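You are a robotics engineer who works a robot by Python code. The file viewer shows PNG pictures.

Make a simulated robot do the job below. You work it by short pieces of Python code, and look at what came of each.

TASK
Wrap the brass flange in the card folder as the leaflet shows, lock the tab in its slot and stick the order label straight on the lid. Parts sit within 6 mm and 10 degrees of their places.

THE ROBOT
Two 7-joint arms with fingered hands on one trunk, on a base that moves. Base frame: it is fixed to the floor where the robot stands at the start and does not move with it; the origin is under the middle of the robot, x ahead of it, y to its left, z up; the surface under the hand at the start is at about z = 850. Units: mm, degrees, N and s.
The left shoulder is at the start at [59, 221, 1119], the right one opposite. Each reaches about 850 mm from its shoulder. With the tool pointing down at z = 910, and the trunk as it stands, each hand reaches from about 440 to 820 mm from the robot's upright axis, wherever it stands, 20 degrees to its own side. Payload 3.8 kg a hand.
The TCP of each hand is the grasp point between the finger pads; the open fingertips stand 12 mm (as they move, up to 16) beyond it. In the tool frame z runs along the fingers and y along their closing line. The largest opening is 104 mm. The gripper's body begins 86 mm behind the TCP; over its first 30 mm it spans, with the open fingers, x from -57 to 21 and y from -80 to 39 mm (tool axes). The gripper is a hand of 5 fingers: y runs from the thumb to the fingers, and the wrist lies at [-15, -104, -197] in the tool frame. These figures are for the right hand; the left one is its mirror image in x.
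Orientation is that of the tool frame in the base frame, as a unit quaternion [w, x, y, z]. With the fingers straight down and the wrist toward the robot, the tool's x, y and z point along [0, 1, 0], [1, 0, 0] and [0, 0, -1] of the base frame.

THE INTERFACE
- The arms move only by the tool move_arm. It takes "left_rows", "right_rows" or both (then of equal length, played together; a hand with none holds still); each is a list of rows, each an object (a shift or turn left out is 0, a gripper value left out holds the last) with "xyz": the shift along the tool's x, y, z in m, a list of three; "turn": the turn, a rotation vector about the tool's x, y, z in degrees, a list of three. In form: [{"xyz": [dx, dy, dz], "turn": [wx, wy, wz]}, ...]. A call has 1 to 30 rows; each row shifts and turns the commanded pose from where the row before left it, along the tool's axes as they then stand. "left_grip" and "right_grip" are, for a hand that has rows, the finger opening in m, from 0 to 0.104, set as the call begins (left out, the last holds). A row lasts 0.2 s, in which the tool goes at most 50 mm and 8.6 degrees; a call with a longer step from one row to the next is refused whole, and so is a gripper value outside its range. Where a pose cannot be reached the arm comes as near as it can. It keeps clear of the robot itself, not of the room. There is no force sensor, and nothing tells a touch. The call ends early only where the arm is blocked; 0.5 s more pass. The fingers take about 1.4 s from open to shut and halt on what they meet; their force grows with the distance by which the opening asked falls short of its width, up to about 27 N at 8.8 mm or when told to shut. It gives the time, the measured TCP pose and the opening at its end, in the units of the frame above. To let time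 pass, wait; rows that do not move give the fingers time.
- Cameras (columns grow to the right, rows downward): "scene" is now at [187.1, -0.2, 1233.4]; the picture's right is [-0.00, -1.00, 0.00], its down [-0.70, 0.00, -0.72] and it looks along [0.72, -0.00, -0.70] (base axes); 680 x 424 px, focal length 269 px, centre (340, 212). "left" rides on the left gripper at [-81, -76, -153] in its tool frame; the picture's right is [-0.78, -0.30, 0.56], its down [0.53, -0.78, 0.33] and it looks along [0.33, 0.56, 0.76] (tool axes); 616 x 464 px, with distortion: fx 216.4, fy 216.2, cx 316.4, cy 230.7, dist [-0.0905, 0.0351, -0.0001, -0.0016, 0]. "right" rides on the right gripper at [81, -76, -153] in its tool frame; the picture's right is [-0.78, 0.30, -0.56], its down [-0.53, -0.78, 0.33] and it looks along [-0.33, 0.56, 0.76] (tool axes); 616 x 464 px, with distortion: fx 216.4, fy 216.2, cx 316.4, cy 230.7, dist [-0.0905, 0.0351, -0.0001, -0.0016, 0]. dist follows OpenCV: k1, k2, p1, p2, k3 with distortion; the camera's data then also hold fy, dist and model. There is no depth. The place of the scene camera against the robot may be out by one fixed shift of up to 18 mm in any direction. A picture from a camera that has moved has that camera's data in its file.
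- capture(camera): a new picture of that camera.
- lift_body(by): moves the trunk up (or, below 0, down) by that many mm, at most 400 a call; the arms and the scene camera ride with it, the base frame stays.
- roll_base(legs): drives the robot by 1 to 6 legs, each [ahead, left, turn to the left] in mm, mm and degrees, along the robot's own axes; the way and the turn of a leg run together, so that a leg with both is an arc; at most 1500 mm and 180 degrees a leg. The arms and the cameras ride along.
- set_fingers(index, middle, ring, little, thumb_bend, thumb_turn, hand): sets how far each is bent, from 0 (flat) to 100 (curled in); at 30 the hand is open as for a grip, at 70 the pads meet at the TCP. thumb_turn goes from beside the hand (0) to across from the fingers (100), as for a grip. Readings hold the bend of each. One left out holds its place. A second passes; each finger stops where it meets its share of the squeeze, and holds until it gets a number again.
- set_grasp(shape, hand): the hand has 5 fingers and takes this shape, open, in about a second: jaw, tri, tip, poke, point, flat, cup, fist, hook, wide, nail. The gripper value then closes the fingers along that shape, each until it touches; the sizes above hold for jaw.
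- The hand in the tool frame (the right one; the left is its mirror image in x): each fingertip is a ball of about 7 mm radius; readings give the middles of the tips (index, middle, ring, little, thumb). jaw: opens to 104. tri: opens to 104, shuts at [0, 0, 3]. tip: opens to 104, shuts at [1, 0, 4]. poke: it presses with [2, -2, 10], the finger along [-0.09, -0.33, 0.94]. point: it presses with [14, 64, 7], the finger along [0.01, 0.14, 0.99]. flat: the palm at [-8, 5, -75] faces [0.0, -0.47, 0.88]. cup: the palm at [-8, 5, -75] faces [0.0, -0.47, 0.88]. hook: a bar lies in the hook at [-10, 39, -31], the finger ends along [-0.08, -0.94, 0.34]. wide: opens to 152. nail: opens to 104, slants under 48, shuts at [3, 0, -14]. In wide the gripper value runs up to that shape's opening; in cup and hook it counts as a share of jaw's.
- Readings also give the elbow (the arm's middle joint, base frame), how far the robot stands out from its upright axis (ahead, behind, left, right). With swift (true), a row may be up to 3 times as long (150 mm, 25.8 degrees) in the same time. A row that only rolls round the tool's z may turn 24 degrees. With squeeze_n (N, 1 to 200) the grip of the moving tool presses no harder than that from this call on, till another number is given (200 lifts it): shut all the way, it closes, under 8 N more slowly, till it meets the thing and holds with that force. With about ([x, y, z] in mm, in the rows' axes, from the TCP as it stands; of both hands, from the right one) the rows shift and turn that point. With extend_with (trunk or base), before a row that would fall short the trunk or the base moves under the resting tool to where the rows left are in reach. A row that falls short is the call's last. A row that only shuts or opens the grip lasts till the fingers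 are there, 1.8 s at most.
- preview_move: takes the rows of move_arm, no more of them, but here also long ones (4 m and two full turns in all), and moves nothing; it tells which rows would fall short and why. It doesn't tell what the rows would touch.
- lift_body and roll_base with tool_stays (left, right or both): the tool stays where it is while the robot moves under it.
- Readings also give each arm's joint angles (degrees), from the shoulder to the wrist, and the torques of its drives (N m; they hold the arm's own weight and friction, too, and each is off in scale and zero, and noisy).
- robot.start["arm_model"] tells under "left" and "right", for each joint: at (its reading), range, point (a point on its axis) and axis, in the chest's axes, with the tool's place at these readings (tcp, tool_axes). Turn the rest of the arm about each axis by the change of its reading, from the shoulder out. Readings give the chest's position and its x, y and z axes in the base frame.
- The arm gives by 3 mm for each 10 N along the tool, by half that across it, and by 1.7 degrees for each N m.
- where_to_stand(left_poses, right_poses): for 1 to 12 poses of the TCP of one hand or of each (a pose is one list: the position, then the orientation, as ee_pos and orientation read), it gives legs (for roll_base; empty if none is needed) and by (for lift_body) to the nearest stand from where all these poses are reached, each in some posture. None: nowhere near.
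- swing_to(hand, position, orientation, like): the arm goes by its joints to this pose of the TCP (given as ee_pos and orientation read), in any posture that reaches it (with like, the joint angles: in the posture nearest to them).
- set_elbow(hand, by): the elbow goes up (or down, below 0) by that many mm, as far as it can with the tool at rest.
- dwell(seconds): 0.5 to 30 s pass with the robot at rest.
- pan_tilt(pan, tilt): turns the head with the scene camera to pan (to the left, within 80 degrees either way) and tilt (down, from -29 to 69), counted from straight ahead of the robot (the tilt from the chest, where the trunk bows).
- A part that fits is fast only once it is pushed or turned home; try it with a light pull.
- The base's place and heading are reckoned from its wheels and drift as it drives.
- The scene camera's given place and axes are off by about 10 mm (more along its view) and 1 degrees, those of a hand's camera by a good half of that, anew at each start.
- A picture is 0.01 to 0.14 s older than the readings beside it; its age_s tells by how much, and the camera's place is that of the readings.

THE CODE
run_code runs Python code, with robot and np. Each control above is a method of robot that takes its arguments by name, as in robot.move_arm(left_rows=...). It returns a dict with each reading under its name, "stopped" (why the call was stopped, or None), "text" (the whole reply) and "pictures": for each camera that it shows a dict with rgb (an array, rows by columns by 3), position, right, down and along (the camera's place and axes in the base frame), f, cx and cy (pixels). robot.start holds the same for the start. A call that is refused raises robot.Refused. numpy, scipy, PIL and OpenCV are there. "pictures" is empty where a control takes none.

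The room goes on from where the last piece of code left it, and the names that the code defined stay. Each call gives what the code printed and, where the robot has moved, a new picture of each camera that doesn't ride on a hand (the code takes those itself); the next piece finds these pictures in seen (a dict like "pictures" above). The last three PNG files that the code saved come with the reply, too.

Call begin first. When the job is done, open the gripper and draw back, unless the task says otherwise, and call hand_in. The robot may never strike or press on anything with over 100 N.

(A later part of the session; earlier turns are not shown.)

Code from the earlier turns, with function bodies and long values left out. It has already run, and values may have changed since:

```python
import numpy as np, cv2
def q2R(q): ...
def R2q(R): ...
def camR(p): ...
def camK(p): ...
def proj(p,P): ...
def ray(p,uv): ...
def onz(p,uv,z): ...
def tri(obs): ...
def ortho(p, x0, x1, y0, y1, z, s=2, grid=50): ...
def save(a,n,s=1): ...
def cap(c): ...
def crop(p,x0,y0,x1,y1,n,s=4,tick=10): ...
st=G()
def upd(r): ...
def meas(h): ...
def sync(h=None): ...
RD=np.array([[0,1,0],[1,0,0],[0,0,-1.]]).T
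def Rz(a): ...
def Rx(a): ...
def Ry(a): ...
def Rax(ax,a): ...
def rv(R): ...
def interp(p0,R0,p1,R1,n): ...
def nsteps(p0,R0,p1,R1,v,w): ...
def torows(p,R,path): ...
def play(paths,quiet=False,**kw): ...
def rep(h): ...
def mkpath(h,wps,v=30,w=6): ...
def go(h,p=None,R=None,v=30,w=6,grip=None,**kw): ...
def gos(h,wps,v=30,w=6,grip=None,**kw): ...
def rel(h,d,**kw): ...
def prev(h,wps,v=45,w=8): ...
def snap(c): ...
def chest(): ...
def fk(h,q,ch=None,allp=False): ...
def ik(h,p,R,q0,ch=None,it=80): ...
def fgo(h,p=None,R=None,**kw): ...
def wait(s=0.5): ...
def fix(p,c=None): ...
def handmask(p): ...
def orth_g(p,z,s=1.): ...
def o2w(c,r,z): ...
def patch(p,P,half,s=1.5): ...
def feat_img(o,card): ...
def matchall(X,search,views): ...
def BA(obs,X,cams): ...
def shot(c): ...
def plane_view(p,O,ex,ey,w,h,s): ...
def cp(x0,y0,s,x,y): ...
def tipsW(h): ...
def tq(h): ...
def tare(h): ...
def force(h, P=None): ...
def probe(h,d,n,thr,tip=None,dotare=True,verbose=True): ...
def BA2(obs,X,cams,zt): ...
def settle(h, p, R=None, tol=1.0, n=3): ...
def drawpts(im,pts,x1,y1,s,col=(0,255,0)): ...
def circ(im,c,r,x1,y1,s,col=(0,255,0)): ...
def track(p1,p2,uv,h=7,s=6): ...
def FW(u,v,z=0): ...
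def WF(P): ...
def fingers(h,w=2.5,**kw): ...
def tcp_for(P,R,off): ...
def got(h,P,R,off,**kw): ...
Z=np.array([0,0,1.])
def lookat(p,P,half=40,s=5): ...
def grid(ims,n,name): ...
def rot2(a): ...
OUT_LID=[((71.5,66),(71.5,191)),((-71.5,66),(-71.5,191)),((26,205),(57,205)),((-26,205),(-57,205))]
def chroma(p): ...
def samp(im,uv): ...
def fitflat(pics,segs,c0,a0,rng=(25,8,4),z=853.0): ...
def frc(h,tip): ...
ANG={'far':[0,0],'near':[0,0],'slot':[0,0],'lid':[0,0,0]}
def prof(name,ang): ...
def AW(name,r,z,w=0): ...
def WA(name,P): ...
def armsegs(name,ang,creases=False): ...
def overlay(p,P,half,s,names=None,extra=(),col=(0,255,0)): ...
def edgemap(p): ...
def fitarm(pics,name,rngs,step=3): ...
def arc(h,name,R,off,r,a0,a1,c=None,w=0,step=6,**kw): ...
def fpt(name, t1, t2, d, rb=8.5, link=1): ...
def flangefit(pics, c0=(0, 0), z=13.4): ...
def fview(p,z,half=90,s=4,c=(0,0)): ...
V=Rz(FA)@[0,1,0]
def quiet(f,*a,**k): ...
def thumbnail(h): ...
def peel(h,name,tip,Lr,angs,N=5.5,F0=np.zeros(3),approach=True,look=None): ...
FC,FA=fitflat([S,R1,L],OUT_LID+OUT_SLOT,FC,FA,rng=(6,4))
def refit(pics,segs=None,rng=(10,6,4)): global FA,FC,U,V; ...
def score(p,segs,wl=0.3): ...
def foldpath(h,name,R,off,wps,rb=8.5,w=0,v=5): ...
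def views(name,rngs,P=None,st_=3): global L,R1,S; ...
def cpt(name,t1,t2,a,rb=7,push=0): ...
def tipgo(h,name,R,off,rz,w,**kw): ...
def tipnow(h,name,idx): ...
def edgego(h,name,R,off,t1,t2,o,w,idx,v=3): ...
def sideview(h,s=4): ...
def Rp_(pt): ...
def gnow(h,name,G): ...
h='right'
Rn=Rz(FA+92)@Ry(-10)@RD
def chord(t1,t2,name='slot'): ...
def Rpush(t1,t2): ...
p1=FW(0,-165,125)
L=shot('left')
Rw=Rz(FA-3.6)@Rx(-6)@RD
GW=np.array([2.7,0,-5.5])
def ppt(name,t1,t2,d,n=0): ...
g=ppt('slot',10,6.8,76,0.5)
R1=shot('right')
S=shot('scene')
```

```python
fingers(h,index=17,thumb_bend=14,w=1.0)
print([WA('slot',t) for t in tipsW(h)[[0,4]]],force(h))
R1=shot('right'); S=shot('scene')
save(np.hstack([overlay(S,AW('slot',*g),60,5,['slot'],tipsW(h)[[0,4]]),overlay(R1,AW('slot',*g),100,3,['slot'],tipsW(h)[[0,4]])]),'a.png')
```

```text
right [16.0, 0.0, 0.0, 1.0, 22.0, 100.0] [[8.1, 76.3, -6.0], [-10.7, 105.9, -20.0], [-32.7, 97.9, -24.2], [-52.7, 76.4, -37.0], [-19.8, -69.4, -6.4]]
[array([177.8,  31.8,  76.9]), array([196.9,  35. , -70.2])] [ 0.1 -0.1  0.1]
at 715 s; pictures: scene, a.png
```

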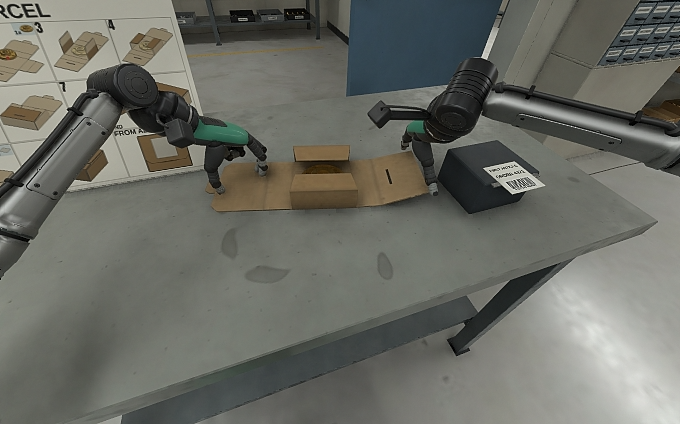

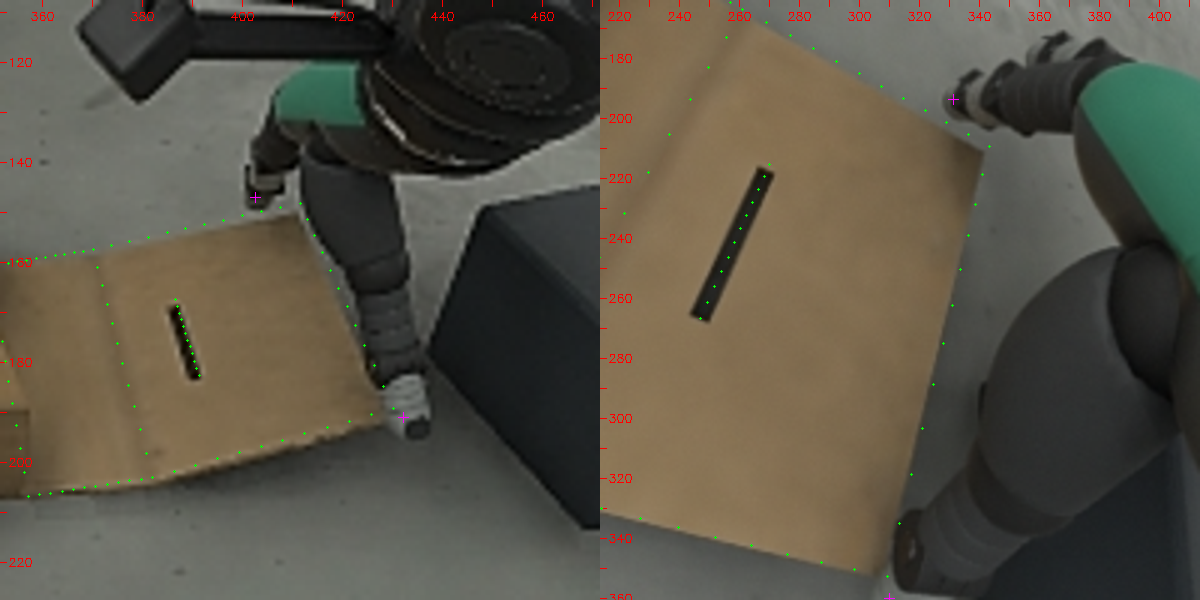

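```python
rel(h,[0,0,40],quiet=True,v=12)
for tb,tt in [(14,98),(0,98),(0,90),(25,98),(25,100)]:
    fingers(h,thumb_bend=tb,thumb_turn=tt,w=1.2)
```

```text
right [16.0, 0.0, 0.0, 1.0, 22.0, 96.0] [[8.1, 76.3, -6.0], [-10.7, 105.9, -20.0], [-32.7, 97.9, -24.2], [-52.7, 76.4, -37.0], [3.6, -71.9, -4.1]]
right [16.0, 0.0, 0.0, 1.0, 4.0, 92.0] [[8.1, 76.3, -6.0], [-10.7, 105.9, -20.0], [-32.7, 97.9, -24.2], [-52.7, 76.4, -37.0], [6.2, -76.8, -5.7]]
right [16.0, 0.0, 0.0, 1.0, 5.0, 88.0] [[8.1, 76.3, -6.0], [-10.7, 105.9, -20.0], [-32.7, 97.9, -24.2], [-52.7, 76.4, -37.0], [17.6, -79.0, -8.4]]
right [16.0, 0.0, 0.0, 1.0, 28.0, 97.0] [[8.1, 76.3, -6.0], [-10.7, 105.9, -20.0], [-32.7, 97.9, -24.2], [-52.7, 76.4, -37.0], [3.6, -63.6, 0.8]]
right [16.0, 0.0, 0.0, 1.0, 29.0, 98.0] [[8.1, 76.3, -6.0], [-10.7, 105.9, -20.0], [-32.7, 97.9, -24.2], [-52.7, 76.4, -37.0], [0.0, -63.5, 0.0]]
at 727 s; pictures: scene
```

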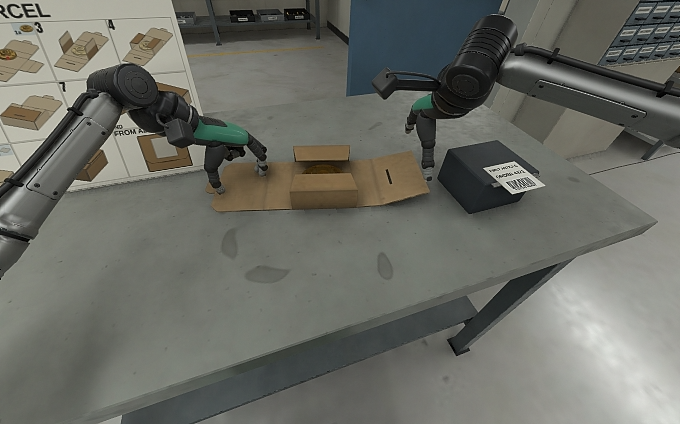

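```python
fingers(h,index=11,thumb_bend=0,thumb_turn=100,w=1.0)
R1=shot('right'); S=shot('scene'); fitarm([S,R1],'slot',[(0,20),(0,20)],2)
Rw=Rz(FA-2.9)@Rx(-6)@RD; GW=np.array([4,3,-5.0])
g=ppt('slot',*ANG['slot'],73,0); print(g)
tipgo(h,'slot',Rw,GW,g+[0,20],0,v=15); tare(h)
tipgo(h,'slot',Rw,GW,g,0,v=5)
print([WA('slot',t) for t in tipsW(h)[[0,4]]],force(h))
fingers(h,index=16,thumb_bend=14,thumb_turn=100,w=.6)
print([WA('slot',t) for t in tipsW(h)[[0,4]]],force(h))
fingers(h,index=23,thumb_bend=26,thumb_turn=100,w=.6)
print([WA('slot',t) for t in tipsW(h)[[0,4]]],force(h),st.r['right_finger_gap'])
R1=shot('right'); S=shot('scene')
save(np.hstack([overlay(S,AW('slot',*g),60,5,['slot'],tipsW(h)[[0,4]]),overlay(R1,AW('slot',*g),100,3,['slot'],tipsW(h)[[0,4]])]),'a.png')
```

```text
right [10.0, 0.0, 0.0, 1.0, 6.0, 95.0] [[9.3, 84.9, -12.3], [-10.7, 105.9, -20.0], [-32.7, 97.9, -24.2], [-52.7, 76.4, -37.0], [1.6, -75.5, -5.8]]
slot [10.4, 3.6] score 20.29 profile [ 61.8   1.6 107.5  10.  195.3  31.9]
[178.4  27.7]
[array([176.9,  34.2,  82.6]), array([176. ,  27.3, -80. ])] [-0.3  0.2  0.1]
right [15.0, 0.0, 0.0, 1.0, 23.0, 100.0] [[8.1, 77.0, -8.0], [-10.7, 105.9, -20.0], [-32.7, 97.9, -24.2], [-52.7, 76.4, -37.0], [0.4, -72.0, -3.9]]
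[array([178.1,  30. ,  74.4]), array([178.1,  26. , -74.8])] [ 0.2  0.4 -0.1]
right [24.0, 0.0, 0.0, 1.0, 32.0, 97.0] [[7.1, 67.7, -1.9], [-10.7, 105.9, -20.0], [-32.7, 97.9, -24.2], [-52.7, 76.4, -37.0], [9.6, -53.6, 3.8]]
[array([179.1,  24.2,  65.1]), array([170.6,  17.7, -55.9])] [0.1 0.6 0.5] 107.1
at 734 s; pictures: scene, a.png
```

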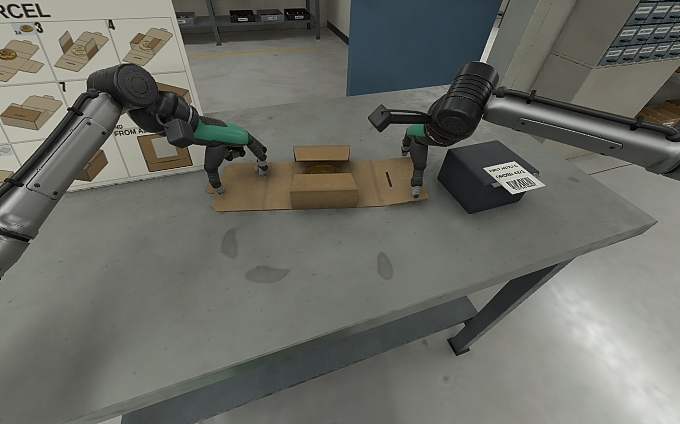

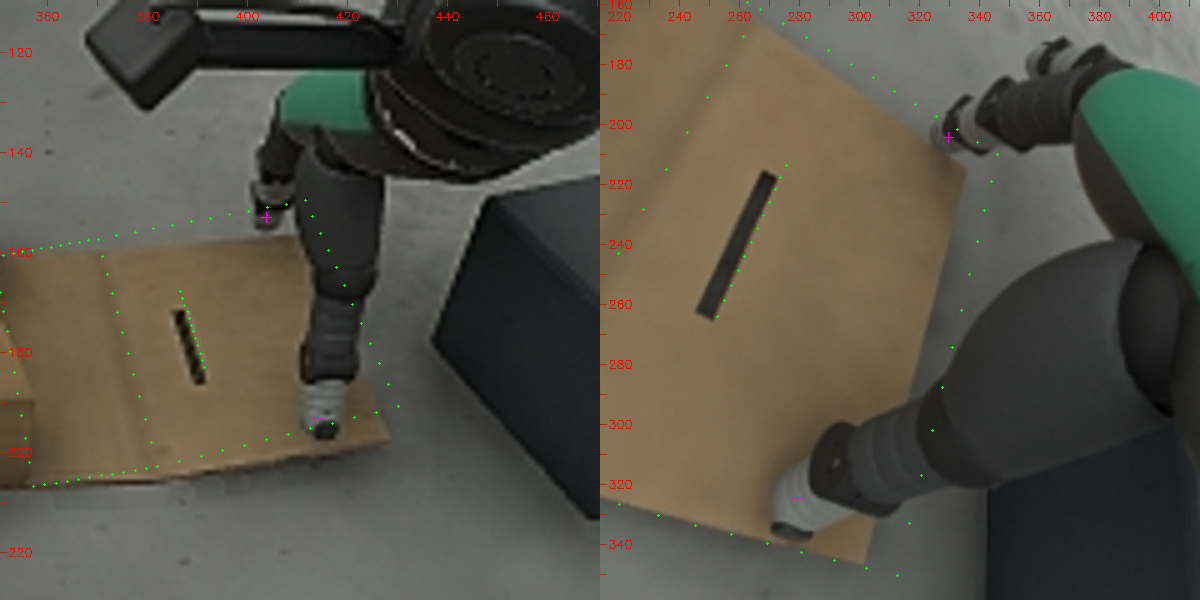

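```python
rel(h,[0,0,80],quiet=True,v=15)
R1=shot('right'); S=shot('scene'); fitarm([S,R1],'slot',[(0,14),(0,14)],2)
TH=thumbnail(h)
P=FW(42,-198.7-16,8.2); p=tcp_for(P,Rn,TH)
gos(h,[(p+Z*110,Rn),(p+Z*35,Rn)],v=20,w=7)
R1=shot('right'); S=shot('scene'); fitarm([S,R1],'slot',[(0,14),(0,14)],2)
save(np.hstack([overlay(S,FW(0,-150,10),60,5,['slot']),overlay(R1,FW(0,-150,10),100,3,['slot'])]),'a.png')
```

```text
slot [6.8, 7.6] score 20.31 profile [ 61.8   1.6 108.    7.1 195.5  29.6]
right [97.0, 100.0, 100.0, 100.0, 40.0, 100.0] [[4.9, -10.3, -53.0], [-10.1, -6.8, -56.8], [-24.8, -8.8, -62.1], [-36.6, -9.0, -67.0], [1.4, -30.1, -15.0]]
right at [ 607.8 -288.9  883.1] err [ 0.1  0.7 -0.9] rot [0.1 0.1 0.1] gap 28.0 j [ 80  43 -60  48 116 -86 -84]
slot [0.8, 16.4] score 19.89 profile [ 61.8   1.6 108.3   2.2 194.7  29. ]
at 747 s; pictures: scene, a.png
```

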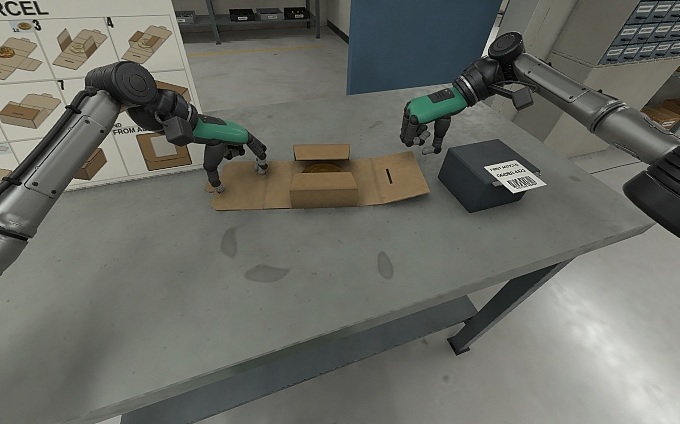

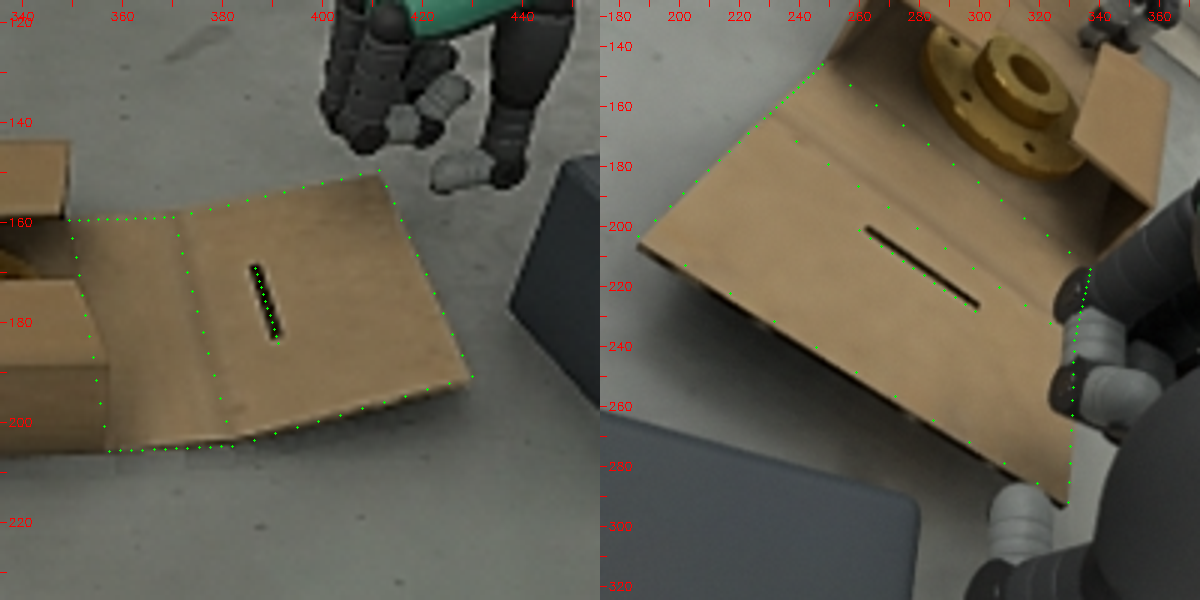

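```python
tipgo(h,'slot',Rn,TH,(212,13),42,v=8)
tipgo(h,'slot',Rn,TH,(184,13),42,v=6); tare(h)
a0=np.degrees(np.arctan2(11.4,122.2))
arc(h,'slot',Rn,TH,(122.7,122),a0,35,w=42); print(tipnow(h,'slot',[4]),force(h,tipsW(h)[4]))
arc(h,'slot',Rn,TH,(122,119),35,60,w=42); print(tipnow(h,'slot',[4]),force(h,tipsW(h)[4]))
R1=shot('right'); S=shot('scene'); fitarm([S,R1],'slot',[(20,80),(0,50)],3)
save(np.hstack([overlay(S,FW(0,-110,70),60,5,['slot']),overlay(R1,FW(0,-110,70),150,2,['slot'])]),'a.png')
```

```text
[160.4  70.7  42. ] [ 0.1 -0.3 -1.5]
[122.2 102.9  41.5] [-1.9 -0.8 -2.5]
slot [49.2, 24.2] score 17.1 profile [ 61.8   1.6  92.2  36.8 118.  123.4]
at 754 s; pictures: scene, a.png
```

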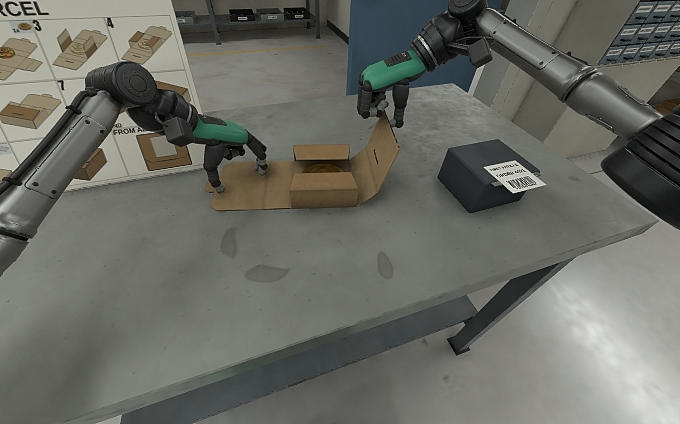

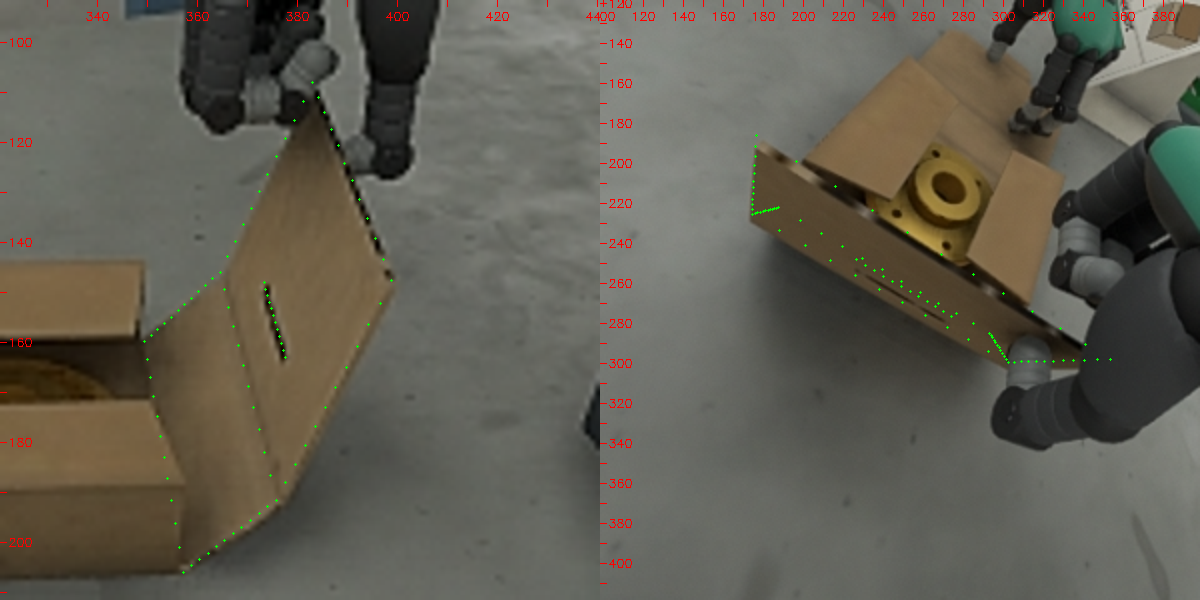

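```python
arc(h,'slot',Rn,TH,(119,116),60,88,w=42); print(tipnow(h,'slot',[4]),force(h,tipsW(h)[4]))
R1=shot('right'); S=shot('scene'); fitarm([S,R1],'slot',[(50,95),(10,60)],3)
ims=[overlay(S,FW(0,-90,70),60,4,['slot']),overlay(R1,FW(0,-90,90),120,2,['slot'])]
arc(h,'slot',Rn,TH,(116,126),88,44,w=42); print(tipnow(h,'slot',[4]),force(h,tipsW(h)[4]))
R1=shot('right'); S=shot('scene'); fitarm([S,R1],'slot',[(20,75),(0,50)],3)
ims+=[overlay(S,FW(0,-90,70),60,4,['slot']),overlay(R1,FW(0,-110,90),120,2,['slot'])]
grid(ims,2,'a.png')
```

```text
[ 64.8 117.4  41. ] [-1.5 -1.2 -1.3]
slot [70.2, 37.4] score 18.51 profile [ 61.8   1.6  77.6  45.4  50.2 131.5]
[152.   88.6  42. ] [-0.3  0.9 -0.7]
slot [40.6, 20.0] score 18.08 profile [ 61.8   1.6  97.1  31.9 141.5 110.6]
at 757 s; pictures: scene, a.png
```

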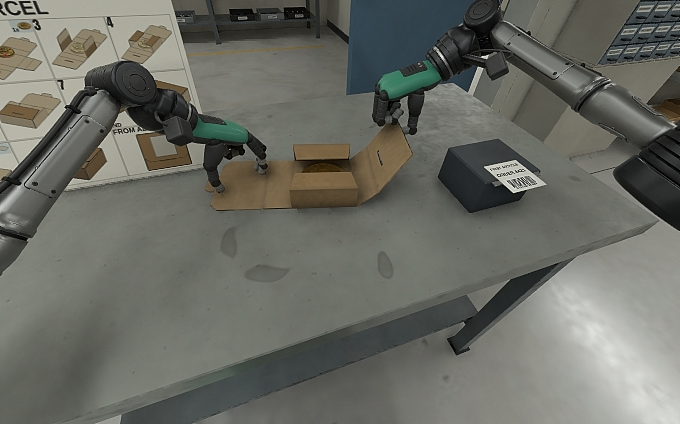

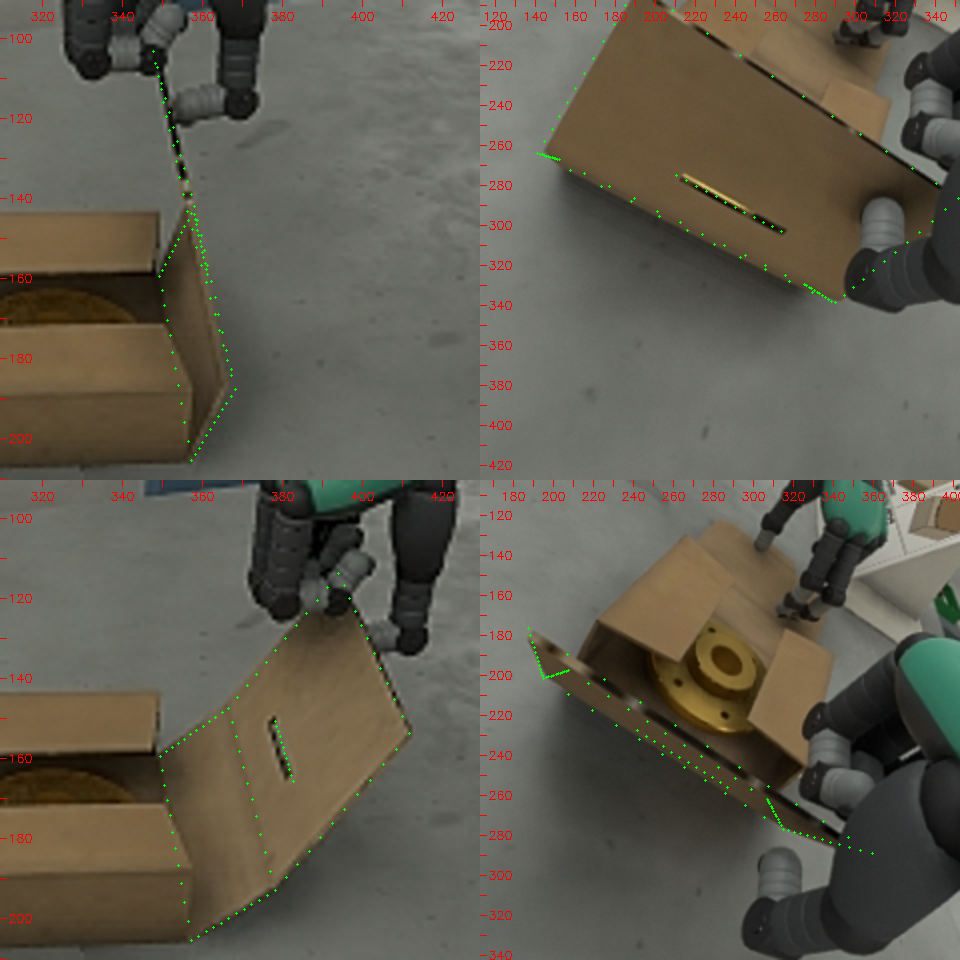

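```python
tipgo(h,'slot',Rn,TH,(168,98),42,v=8); tipgo(h,'slot',Rn,TH,(175,165),20,v=12)
upd(robot.set_grasp(shape='tri',hand=h)); go(h,grip=50,quiet=True); wait(1.5)
print(st.r['right_bend'],st.r['right_fingertips'])
R1=shot('right'); S=shot('scene'); fitarm([S,R1],'slot',[(25,60),(5,40)],3)
def Rpin(t1,t2,lag=0): return Rz(FA+90)@Ry(t1+t2-90-lag)@RD
DG=77
def pinpose(t1,t2,d=None,lag=0,w=0): return AW('slot',*ppt('slot',t1,t2,DG if d is None else d),w),Rpin(t1,t2,lag)
a=ANG['slot']
PATH=[(38,45),(32,70),(25,95),(17,115),(12,128)]
print(prev(h,[pinpose(*a,d=125),pinpose(*a)]+[pinpose(*b) for b in PATH])[:500])
go(h,*pinpose(*a,d=118),v=15)
R1=shot('right'); S=shot('scene'); fitarm([S,R1],'slot',[(25,60),(5,40)],3)
grid([overlay(S,FW(0,-130,110),60,4,['slot']),overlay(R1,FW(0,-130,110),120,2,['slot'])],2,'a.png')
```

```text
[51.0, 51.0, 95.0, 96.0, 50.0, 100.0] [[8.9, 31.9, 3.8], [-9.8, 31.9, 4.1], [-25.3, -6.7, -54.7], [-35.9, -8.3, -61.9], [0.8, -32.6, 2.3]]
slot [44.6, 15.0] score 20.13 profile [ 61.8   1.6  94.9  34.3 140.7 112.2]
every row is in reach
right fingertips at the last pose, as now bent (base frame): [[579.0, -131.0, 883.0], [597.0, -134.0, 883.0], [616.0, -117.0, 951.0], [627.0, -114.0, 956.0], [582.0, -173.0, 933.0]]
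right at [ 570.9 -255.1  985.6] err [ 0.8  0.7 -0.7] rot [-0.1 -0.3  0.1] gap 49.8 j [ 72  55 -50  68 134 -81 -76]
slot [45.2, 10.6] score 17.67 profile [ 61.8   1.6  94.6  34.6 145.4 109.4]
at 766 s; pictures: scene, a.png
```

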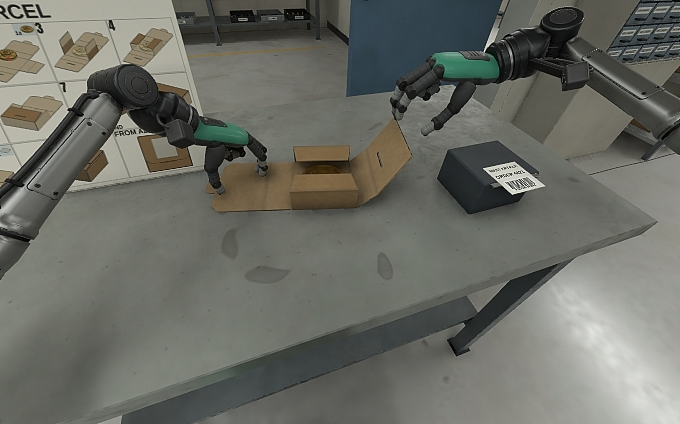

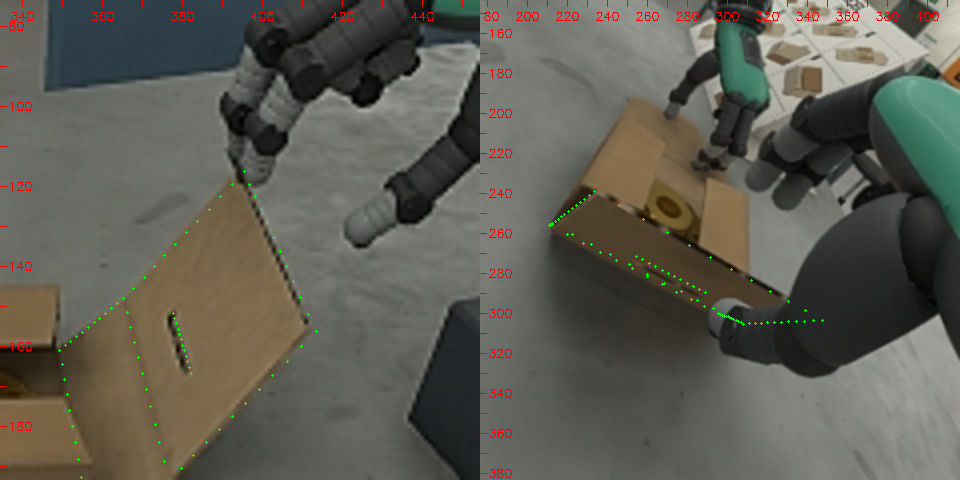

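```python
a=(44.5,14); DG=79
go(h,*pinpose(*a),v=8,quiet=True); tare(h)
go(h,grip=0,squeeze_n=18,quiet=True); wait(.5)
print(st.r['right_finger_gap'],st.r['right_fingertips'],force(h))
for b in [(43,25),(41,36),(38,48)]:
    go(h,*pinpose(*b),v=5,w=2.5,quiet=True); print(b,st.r['right_finger_gap'],force(h),meas(h)[0]-st.cmd[h][0])
R1=shot('right'); S=shot('scene'); fitarm([S,R1],'slot',[(25,60),(25,60)],3)
grid([overlay(S,FW(0,-100,90),60,4,['slot']),overlay(R1,FW(0,-100,100),120,2,['slot'])],2,'a.png')
```

```text
0.2 [[8.5, 3.9, 3.2], [-5.8, 3.5, 4.1], [-24.4, -7.4, -60.1], [-36.3, -7.3, -66.7], [0.4, -8.2, 3.2]] [ 2.   0.6 -0.6]
(43, 25) 0.2 [-1.6  0.5  1. ] [-0.6  0.1  0.2]
(41, 36) 0.2 [-2.2 -0.1  3. ] [0.9 0.2 0.8]
(38, 48) 0.2 [-3.2 -0.4  5.6] [-0.6 -0.1  2.6]
slot [45.2, 34.4] score 16.32 profile [ 61.8   1.6  94.6  34.6 110.9 123.5]
at 774 s; pictures: scene, a.png
```

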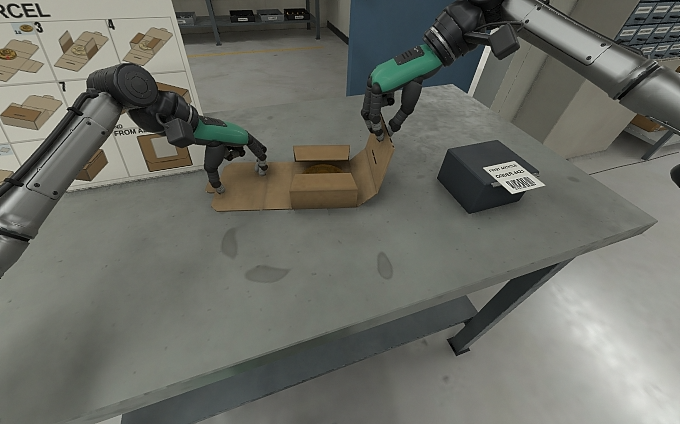

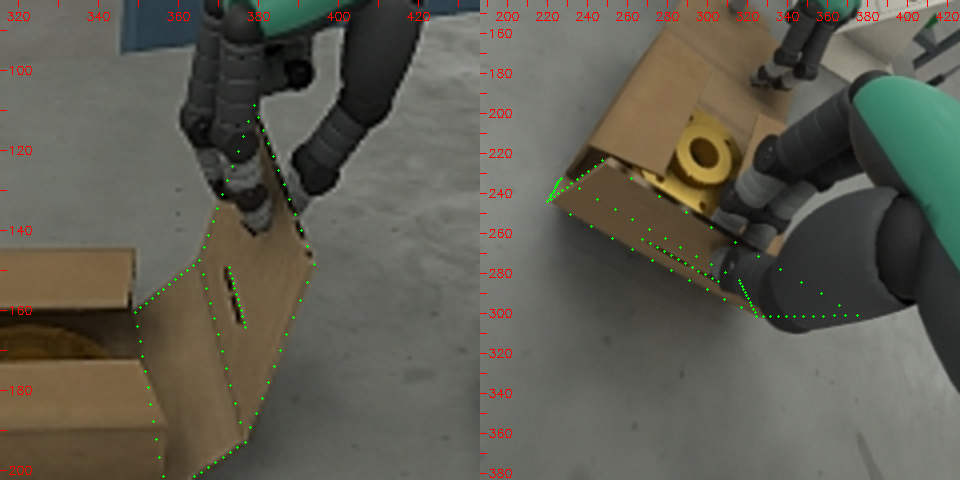

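```python
for b in [(37,58),(35,68),(31,80),(27,92)]:
    go(h,*pinpose(*b),v=5,w=2.5,quiet=True); F=force(h); print(b,st.r['right_finger_gap'],F,meas(h)[0]-st.cmd[h][0])
    if np.linalg.norm(F)>14: break
R1=shot('right'); S=shot('scene'); fitarm([S,R1],'slot',[(15,55),(55,100)],3)
grid([overlay(S,FW(0,-100,70),60,4,['slot']),overlay(R1,FW(0,-80,80),120,2,['slot'])],2,'a.png')
```

```text
(37, 58) 0.2 [-2.8  0.7  6.2] [-0.5 -0.2  4.2]
(35, 68) 0.2 [-2.8  1.8  3.6] [0.1 0.9 2.8]
(31, 80) 0.2 [-3.   2.3  3.2] [-0.5  2.   1. ]
(27, 92) 0.2 [-0.5  3.1  1.1] [-0.4  0.6  1.9]
slot [21.4, 96.6] score 15.77 profile [ 61.8   1.6 105.1  18.6  62.7  98.4]
at 779 s; pictures: scene, a.png
```

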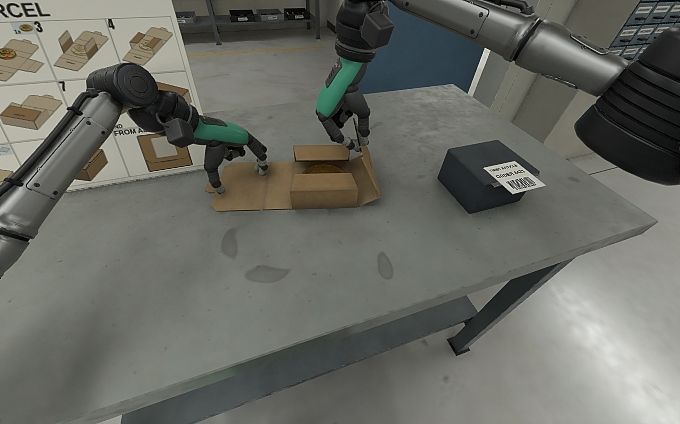

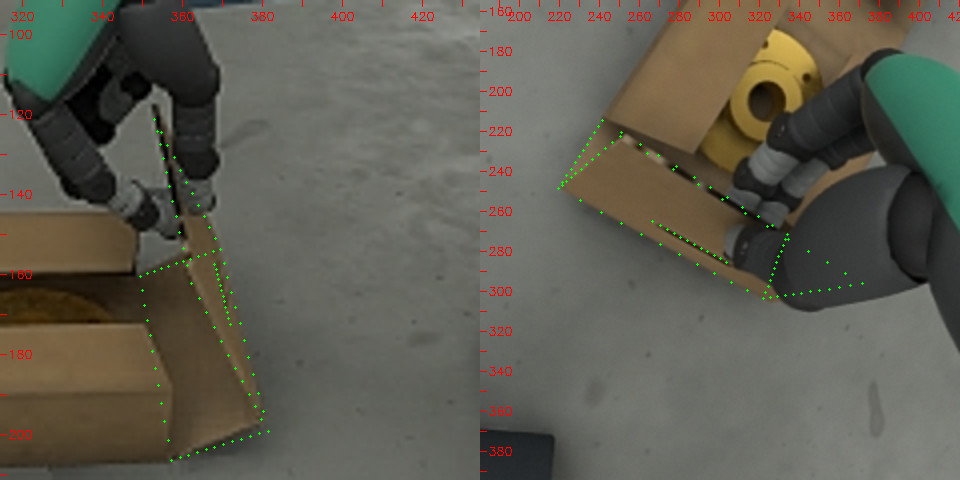

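```python
for b,lg in [((22,104),2),((17,116),4),((12,128),7)]:
    go(h,*pinpose(*b,lag=lg),v=5,w=2.5,quiet=True); F=force(h); print(b,st.r['right_finger_gap'],F,meas(h)[0]-st.cmd[h][0])
    if np.linalg.norm(F)>12: break
R1=shot('right'); S=shot('scene'); L=shot('left'); fitarm([S,R1,L],'slot',[(0,35),(105,140)],3)
grid([overlay(S,FW(0,-60,60),60,4,['slot']),overlay(R1,FW(0,-60,50),120,2,['slot'])],2,'a.png')
```

```text
(22, 104) 0.2 [-2.9  4.3  1.2] [0.1 2.1 2.2]
(17, 116) 0.2 [-2.5  5.3 -0.1] [0.2 1.7 0.2]
(12, 128) 0.2 [-2.5  5.4  0.1] [0.2 0.9 1.1]
slot [10.6, 127.8] score 22.53 profile [ 61.8   1.6 107.5  10.2  39.9  70.2]
at 782 s; pictures: scene, a.png
```

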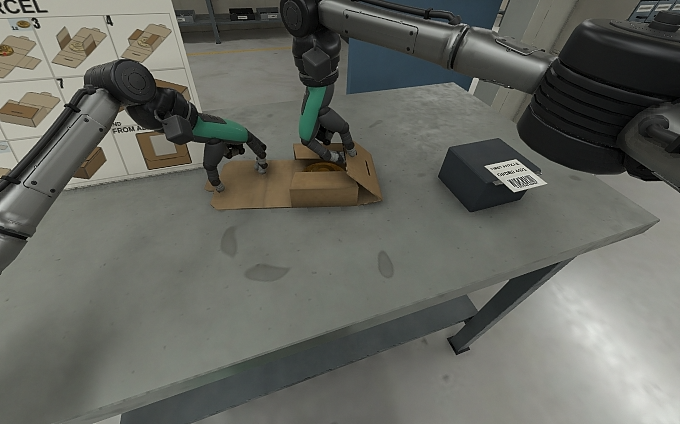

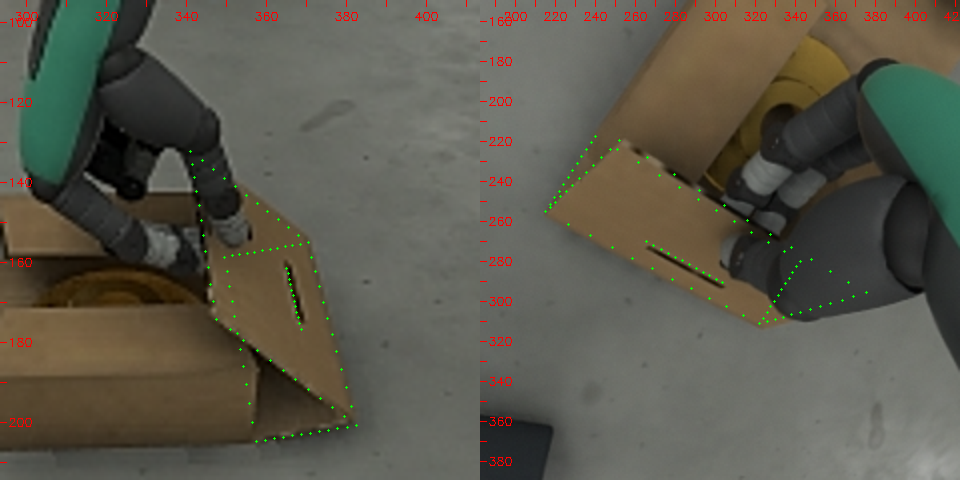

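```python
wait(3)
for b,lg in [((22,113),5),((36,100),5),((52,91),7)]:
    go(h,*pinpose(*b,lag=lg),v=4,w=2.5,quiet=True); F=force(h); print(b,st.r['right_finger_gap'],F,meas(h)[0]-st.cmd[h][0])
go(h,grip=10,quiet=True); wait(.5); go(h,grip=36,quiet=True); wait(.5)
R1=shot('right'); S=shot('scene'); L=shot('left'); fitarm([S,R1,L],'slot',[(25,65),(70,110)],3)
grid([overlay(S,FW(0,-60,60),60,4,['slot']),overlay(R1,FW(0,-60,70),120,2,['slot'])],2,'a.png')
```

```text
(22, 113) 0.2 [-2.1  4.7 -1.7] [-0.9  0.2 -0.4]
(36, 100) 0.2 [-2.6  3.4 -5.2] [ 0.  -0.6 -0.6]
(52, 91) 0.2 [-0.6  2.1 -5.5] [-0.1 -1.2 -2.6]
slot [31.4, 99.6] score 18.4 profile [ 61.8   1.6 101.5  25.8  42.2  94.1]
at 792 s; pictures: scene, a.png
```

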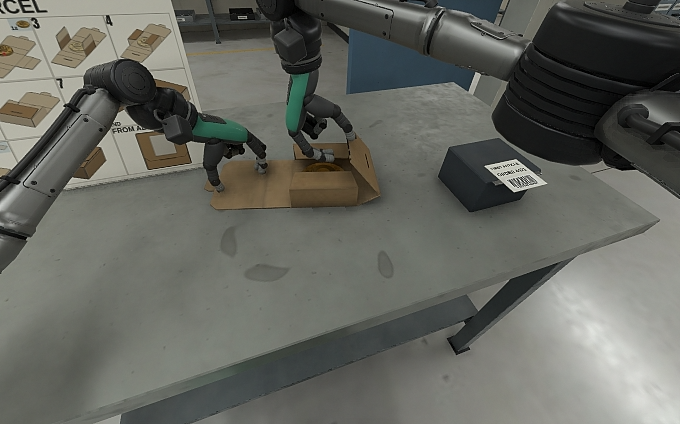

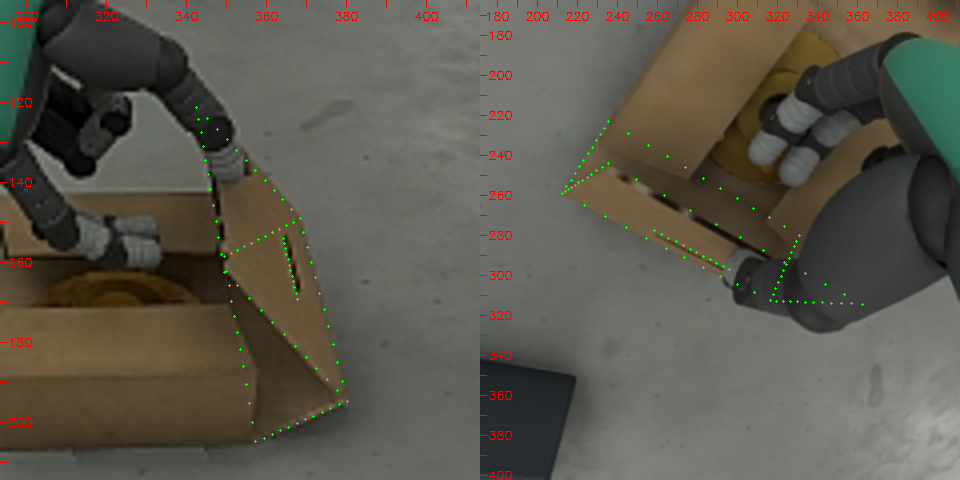

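```python
go(h,grip=60,quiet=True); wait(.5)
rel(h,-V*12+Z*10,quiet=True,v=3)
rel(h,Z*45,quiet=True,v=8)
go(h,FW(0,-110,165),Rz(FA+90)@Ry(0)@RD,v=15,w=6)
R1=shot('right'); S=shot('scene'); L=shot('left'); fitarm([S,R1,L],'slot',[(10,60),(70,110)],3)
grid([overlay(S,FW(0,-60,60),60,4,['slot']),overlay(R1,FW(0,-60,60),120,2,['slot'])],2,'a.png')
```

```text
right at [ 575.6 -212.1 1013.7] err [-1.2 -0.4 -1.6] rot [ 0.1 -0.2 -0.1] gap 58.2 j [ 91  46 -61  72 108 -88 -54]
slot [30.2, 92.6] score 22.07 profile [ 61.8   1.6 102.   25.   53.  101. ]
at 798 s; pictures: scene, a.png
```

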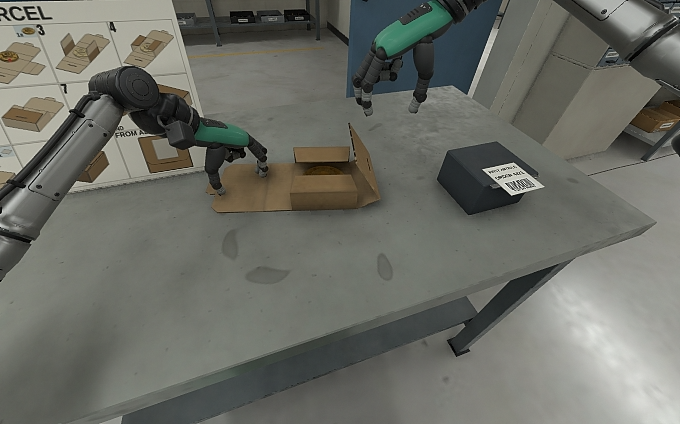

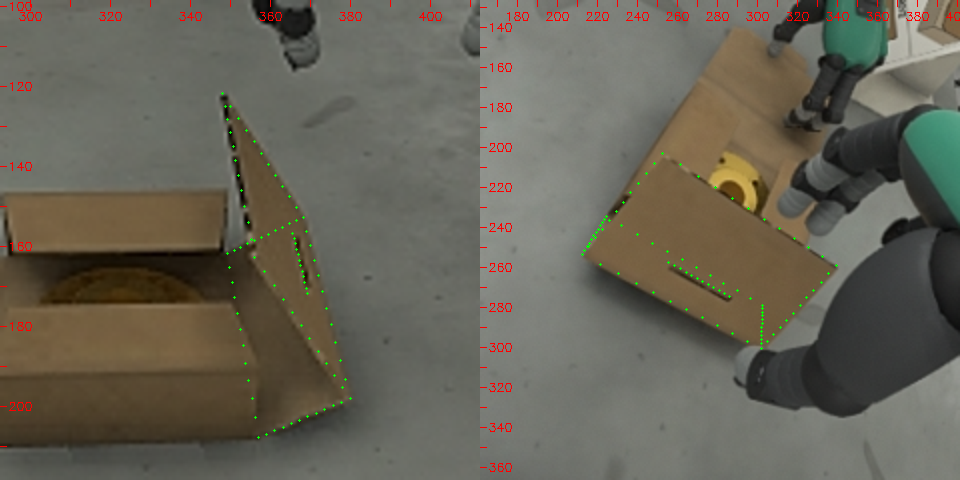

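```python
def pairframe(h,i=0,j=4):
    t=np.array(st.r[h+'_fingertips']); ey=t[i]-t[j]; ey/=np.linalg.norm(ey); ez=np.array([0,0,1.])-ey*ey[2]; ez/=np.linalg.norm(ez)
    return np.array([np.cross(ey,ez),ey,ez]), (t[i]+t[j])/2
upd(robot.set_grasp(shape='tip',hand=h)); go(h,grip=86,quiet=True); wait(1.5)
print(st.r['right_bend'],st.r['right_fingertips'])
TP,OP=pairframe(h); Rh=Rz(FA)@Rx(25)@RD@TP
wp=[(tcp_for(AW('slot',r,z),Rh,OP),Rh) for r,z in [(130,150),(128,16),(107,14),(70,38),(52,58)]]
print(prev(h,wp)[:300])
go(h,*wp[0],v=20,w=7); tipgo(h,'slot',Rh,OP,(128,40),0,v=15); tare(h); tipgo(h,'slot',Rh,OP,(120,16),0,v=8)
print([WA('slot',t) for t in tipsW(h)],force(h))
R1=shot('right'); S=shot('scene')
grid([overlay(S,FW(0,-100,40),60,4,['slot']),overlay(R1,FW(0,-80,40),120,2,['slot'])],2,'a.png')
```

```text
[37.0, 93.0, 95.0, 96.0, 38.0, 98.0] [[-0.3, 50.0, 4.0], [-9.6, -3.7, -46.7], [-24.6, -6.4, -55.1], [-34.8, -8.0, -61.7], [0.5, -51.6, 2.4]]
every row is in reach
right fingertips at the last pose, as now bent (base frame): [[635.0, -161.0, 908.0], [577.0, -182.0, 949.0], [571.0, -199.0, 949.0], [568.0, -212.0, 950.0], [535.0, -146.0, 907.0]]
right at [ 572.6 -231.9 1002.1] err [-1.7  1.1 -1.1] rot [ 0.3 -0.3  0.2] gap 83.9 j [ 86  70 -67 109  75 -59  57]
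[array([117.7,  13.2,  50.5]), array([148. ,  54. ,  -3.9]), array([165.1,  55.1,  -6.6]), array([177.2,  56.7,  -8.1]), array([118.1,  12.9, -51.1])] [ 2.   1.1 -2. ]
at 809 s; pictures: scene, a.png
```

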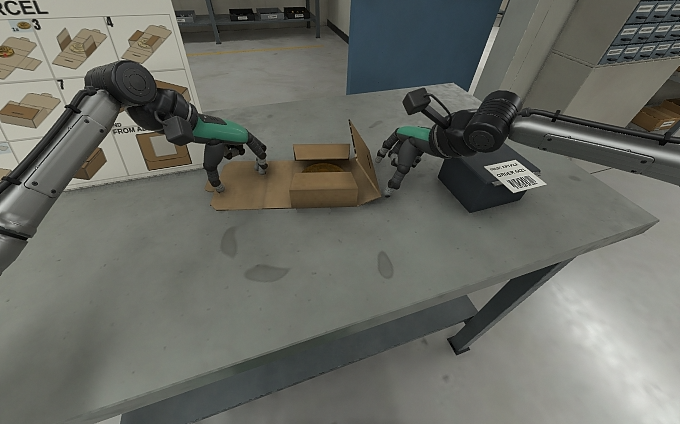

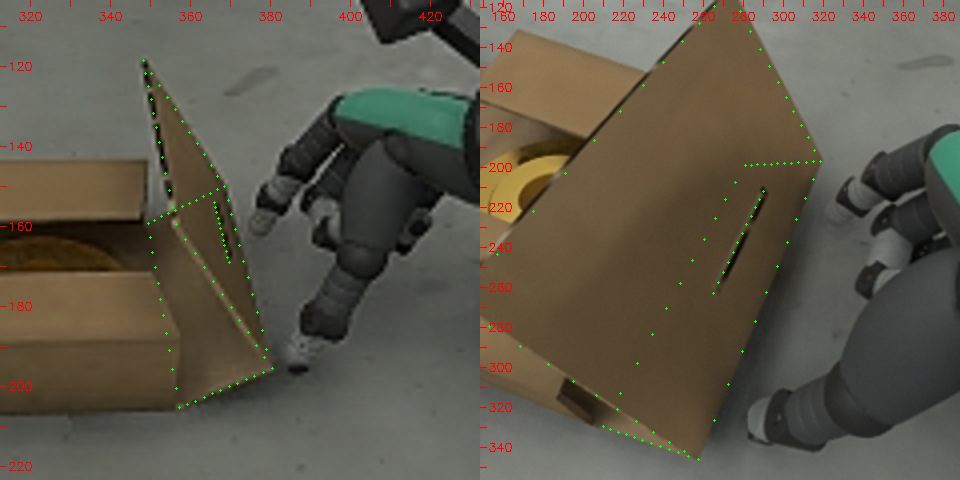

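```python
def wallpt(name,t,L=46.5):
    t_=np.radians(t); A=np.array([61.8+L*np.cos(t_),1.6+L*np.sin(t_)])
    return A+[5,-11.2] if t<65 else fpt(name,t,0,L-8.5,8.5,link=0)
tare(h)
tipgo(h,'slot',Rh,OP,wallpt('slot',30),0,v=5)
for t in [40,50,60,70,78,84,88,91,94]:
    tipgo(h,'slot',Rh,OP,wallpt('slot',t),0,v=4); F=force(h); print(t,wallpt('slot',t),tipnow(h,'slot',[0,4]),F)
    if -F@V>7: break
R1=shot('right'); S=shot('scene'); L=shot('left'); fitarm([S,R1,L],'slot',[(70,96),(75,100)],3)
grid([overlay(S,FW(0,-20,40),60,4,['slot']),overlay(R1,FW(0,-20,40),120,2,['slot']),overlay(L,FW(0,0,40),80,3,['slot'])],3,'a.png')
```

```text
40 [102.4  20.3] [102.8  19.1   0.3] [-1.2 -1.2 -0.5]
50 [96.7 26. ] [96.9 23.7  0.4] [-1.4 -2.7  0.2]
60 [90.  30.7] [90.4 29.2 -0.9] [-0.8 -3.2 -0.2]
70 [82.8 34.4] [84.7 31.9 -0.6] [-2.4 -3.6 -0.1]
78 [78. 37.] [78.9 33.8 -0.7] [-2.7 -3.5 -1.4]
84 [74.2 38.5] [76.5 34.4  0.8] [-2.4 -3.8 -1. ]
88 [71.6 39.3] [73.7 35.6  1.4] [-3.1 -4.  -1.5]
91 [69.6 39.7] [73.5 37.4 -0.6] [-1.6 -3.4 -2. ]
94 [67.6 40.1] [71.7 37.2 -0.5] [-0.3 -3.2 -1.9]
slot [85.0, 91.8] score 26.18 profile [ 61.8   1.6  65.9  47.9 -24.4  53. ]
at 818 s; pictures: scene, a.png
```

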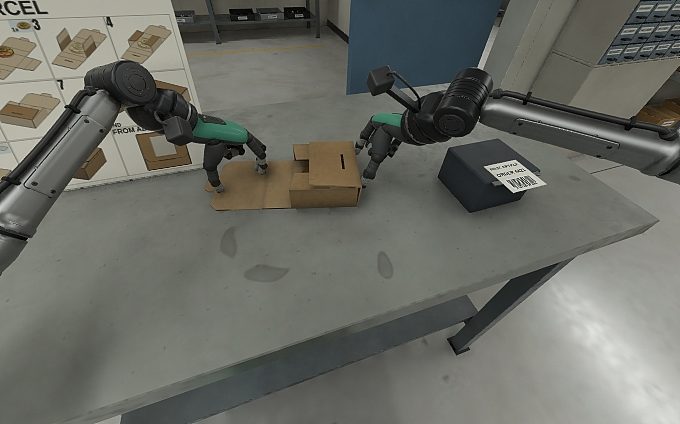

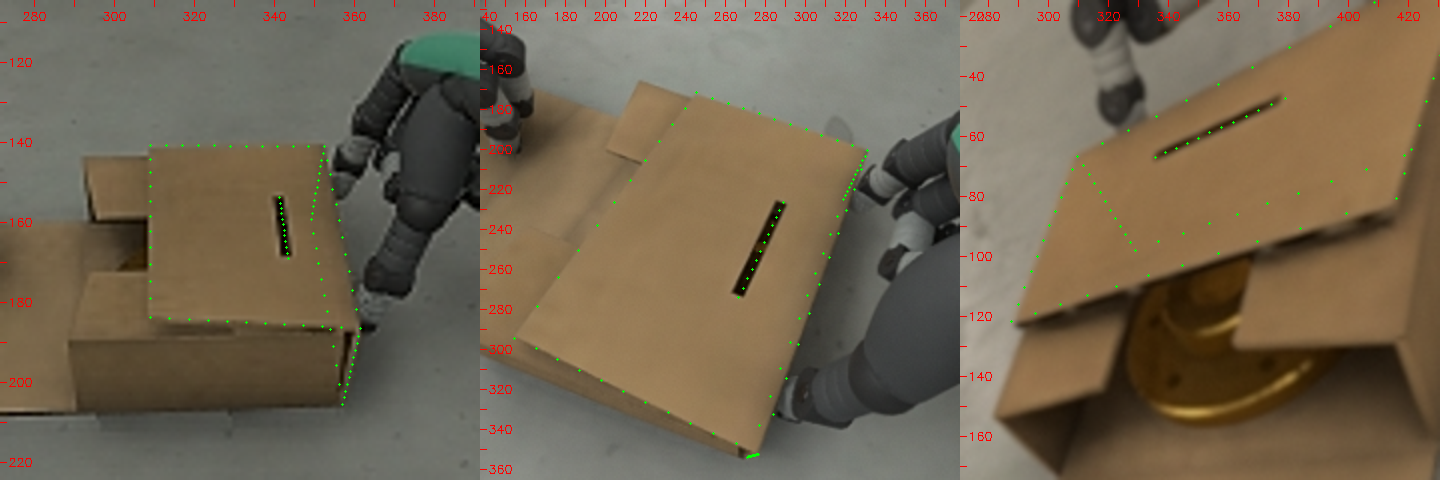

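```python
for i in range(4):
    rel(h,V*1.6+Z*.4,quiet=True); F=force(h); print(tipnow(h,'slot',[0,4]),F)
    if -F@V>6.5: break
R1=shot('right'); S=shot('scene'); L=shot('left'); fitarm([S,R1,L],'slot',[(80,98),(78,99)],3)
ims=[overlay(S,FW(0,-20,40),60,4,['slot']),overlay(R1,FW(0,-20,40),120,2,['slot']),overlay(L,FW(0,0,40),80,3,['slot'])]
refit([S,R1,L],OUT_LID,(6,4))
wait(4)
for t in [85,75,65,55,45]: tipgo(h,'slot',Rh,OP,wallpt('slot',t)+[1,2],0,v=3)
R1=shot('right'); S=shot('scene'); L=shot('left'); fitarm([S,R1,L],'slot',[(45,80),(78,105)],3)
ims+=[overlay(S,FW(0,-20,40),60,4,['slot']),overlay(R1,FW(0,-20,40),120,2,['slot']),overlay(L,FW(0,0,40),80,3,['slot'])]
grid(ims,3,'a.png')
```

```text
[70.  38.8 -0.1] [-2.1 -3.4 -0.9]
[68.4 38.1  0.4] [-1.9 -3.4 -1.1]
[66.5 37.8  0.6] [-2.  -4.  -2.3]
[68.4 39.4  0.4] [-2.1 -5.9 -1.1]
slot [90.8, 87.8] score 25.92 profile [ 61.8   1.6  61.2  48.1 -29.2  50.3]
folder [ 593.6 -101.3] -8.72 n 62 med 0.35
slot [68.4, 88.4] score 24.67 profile [61.8  1.6 78.9 44.8 -4.2 80.4]
at 829 s; pictures: scene, a.png
```

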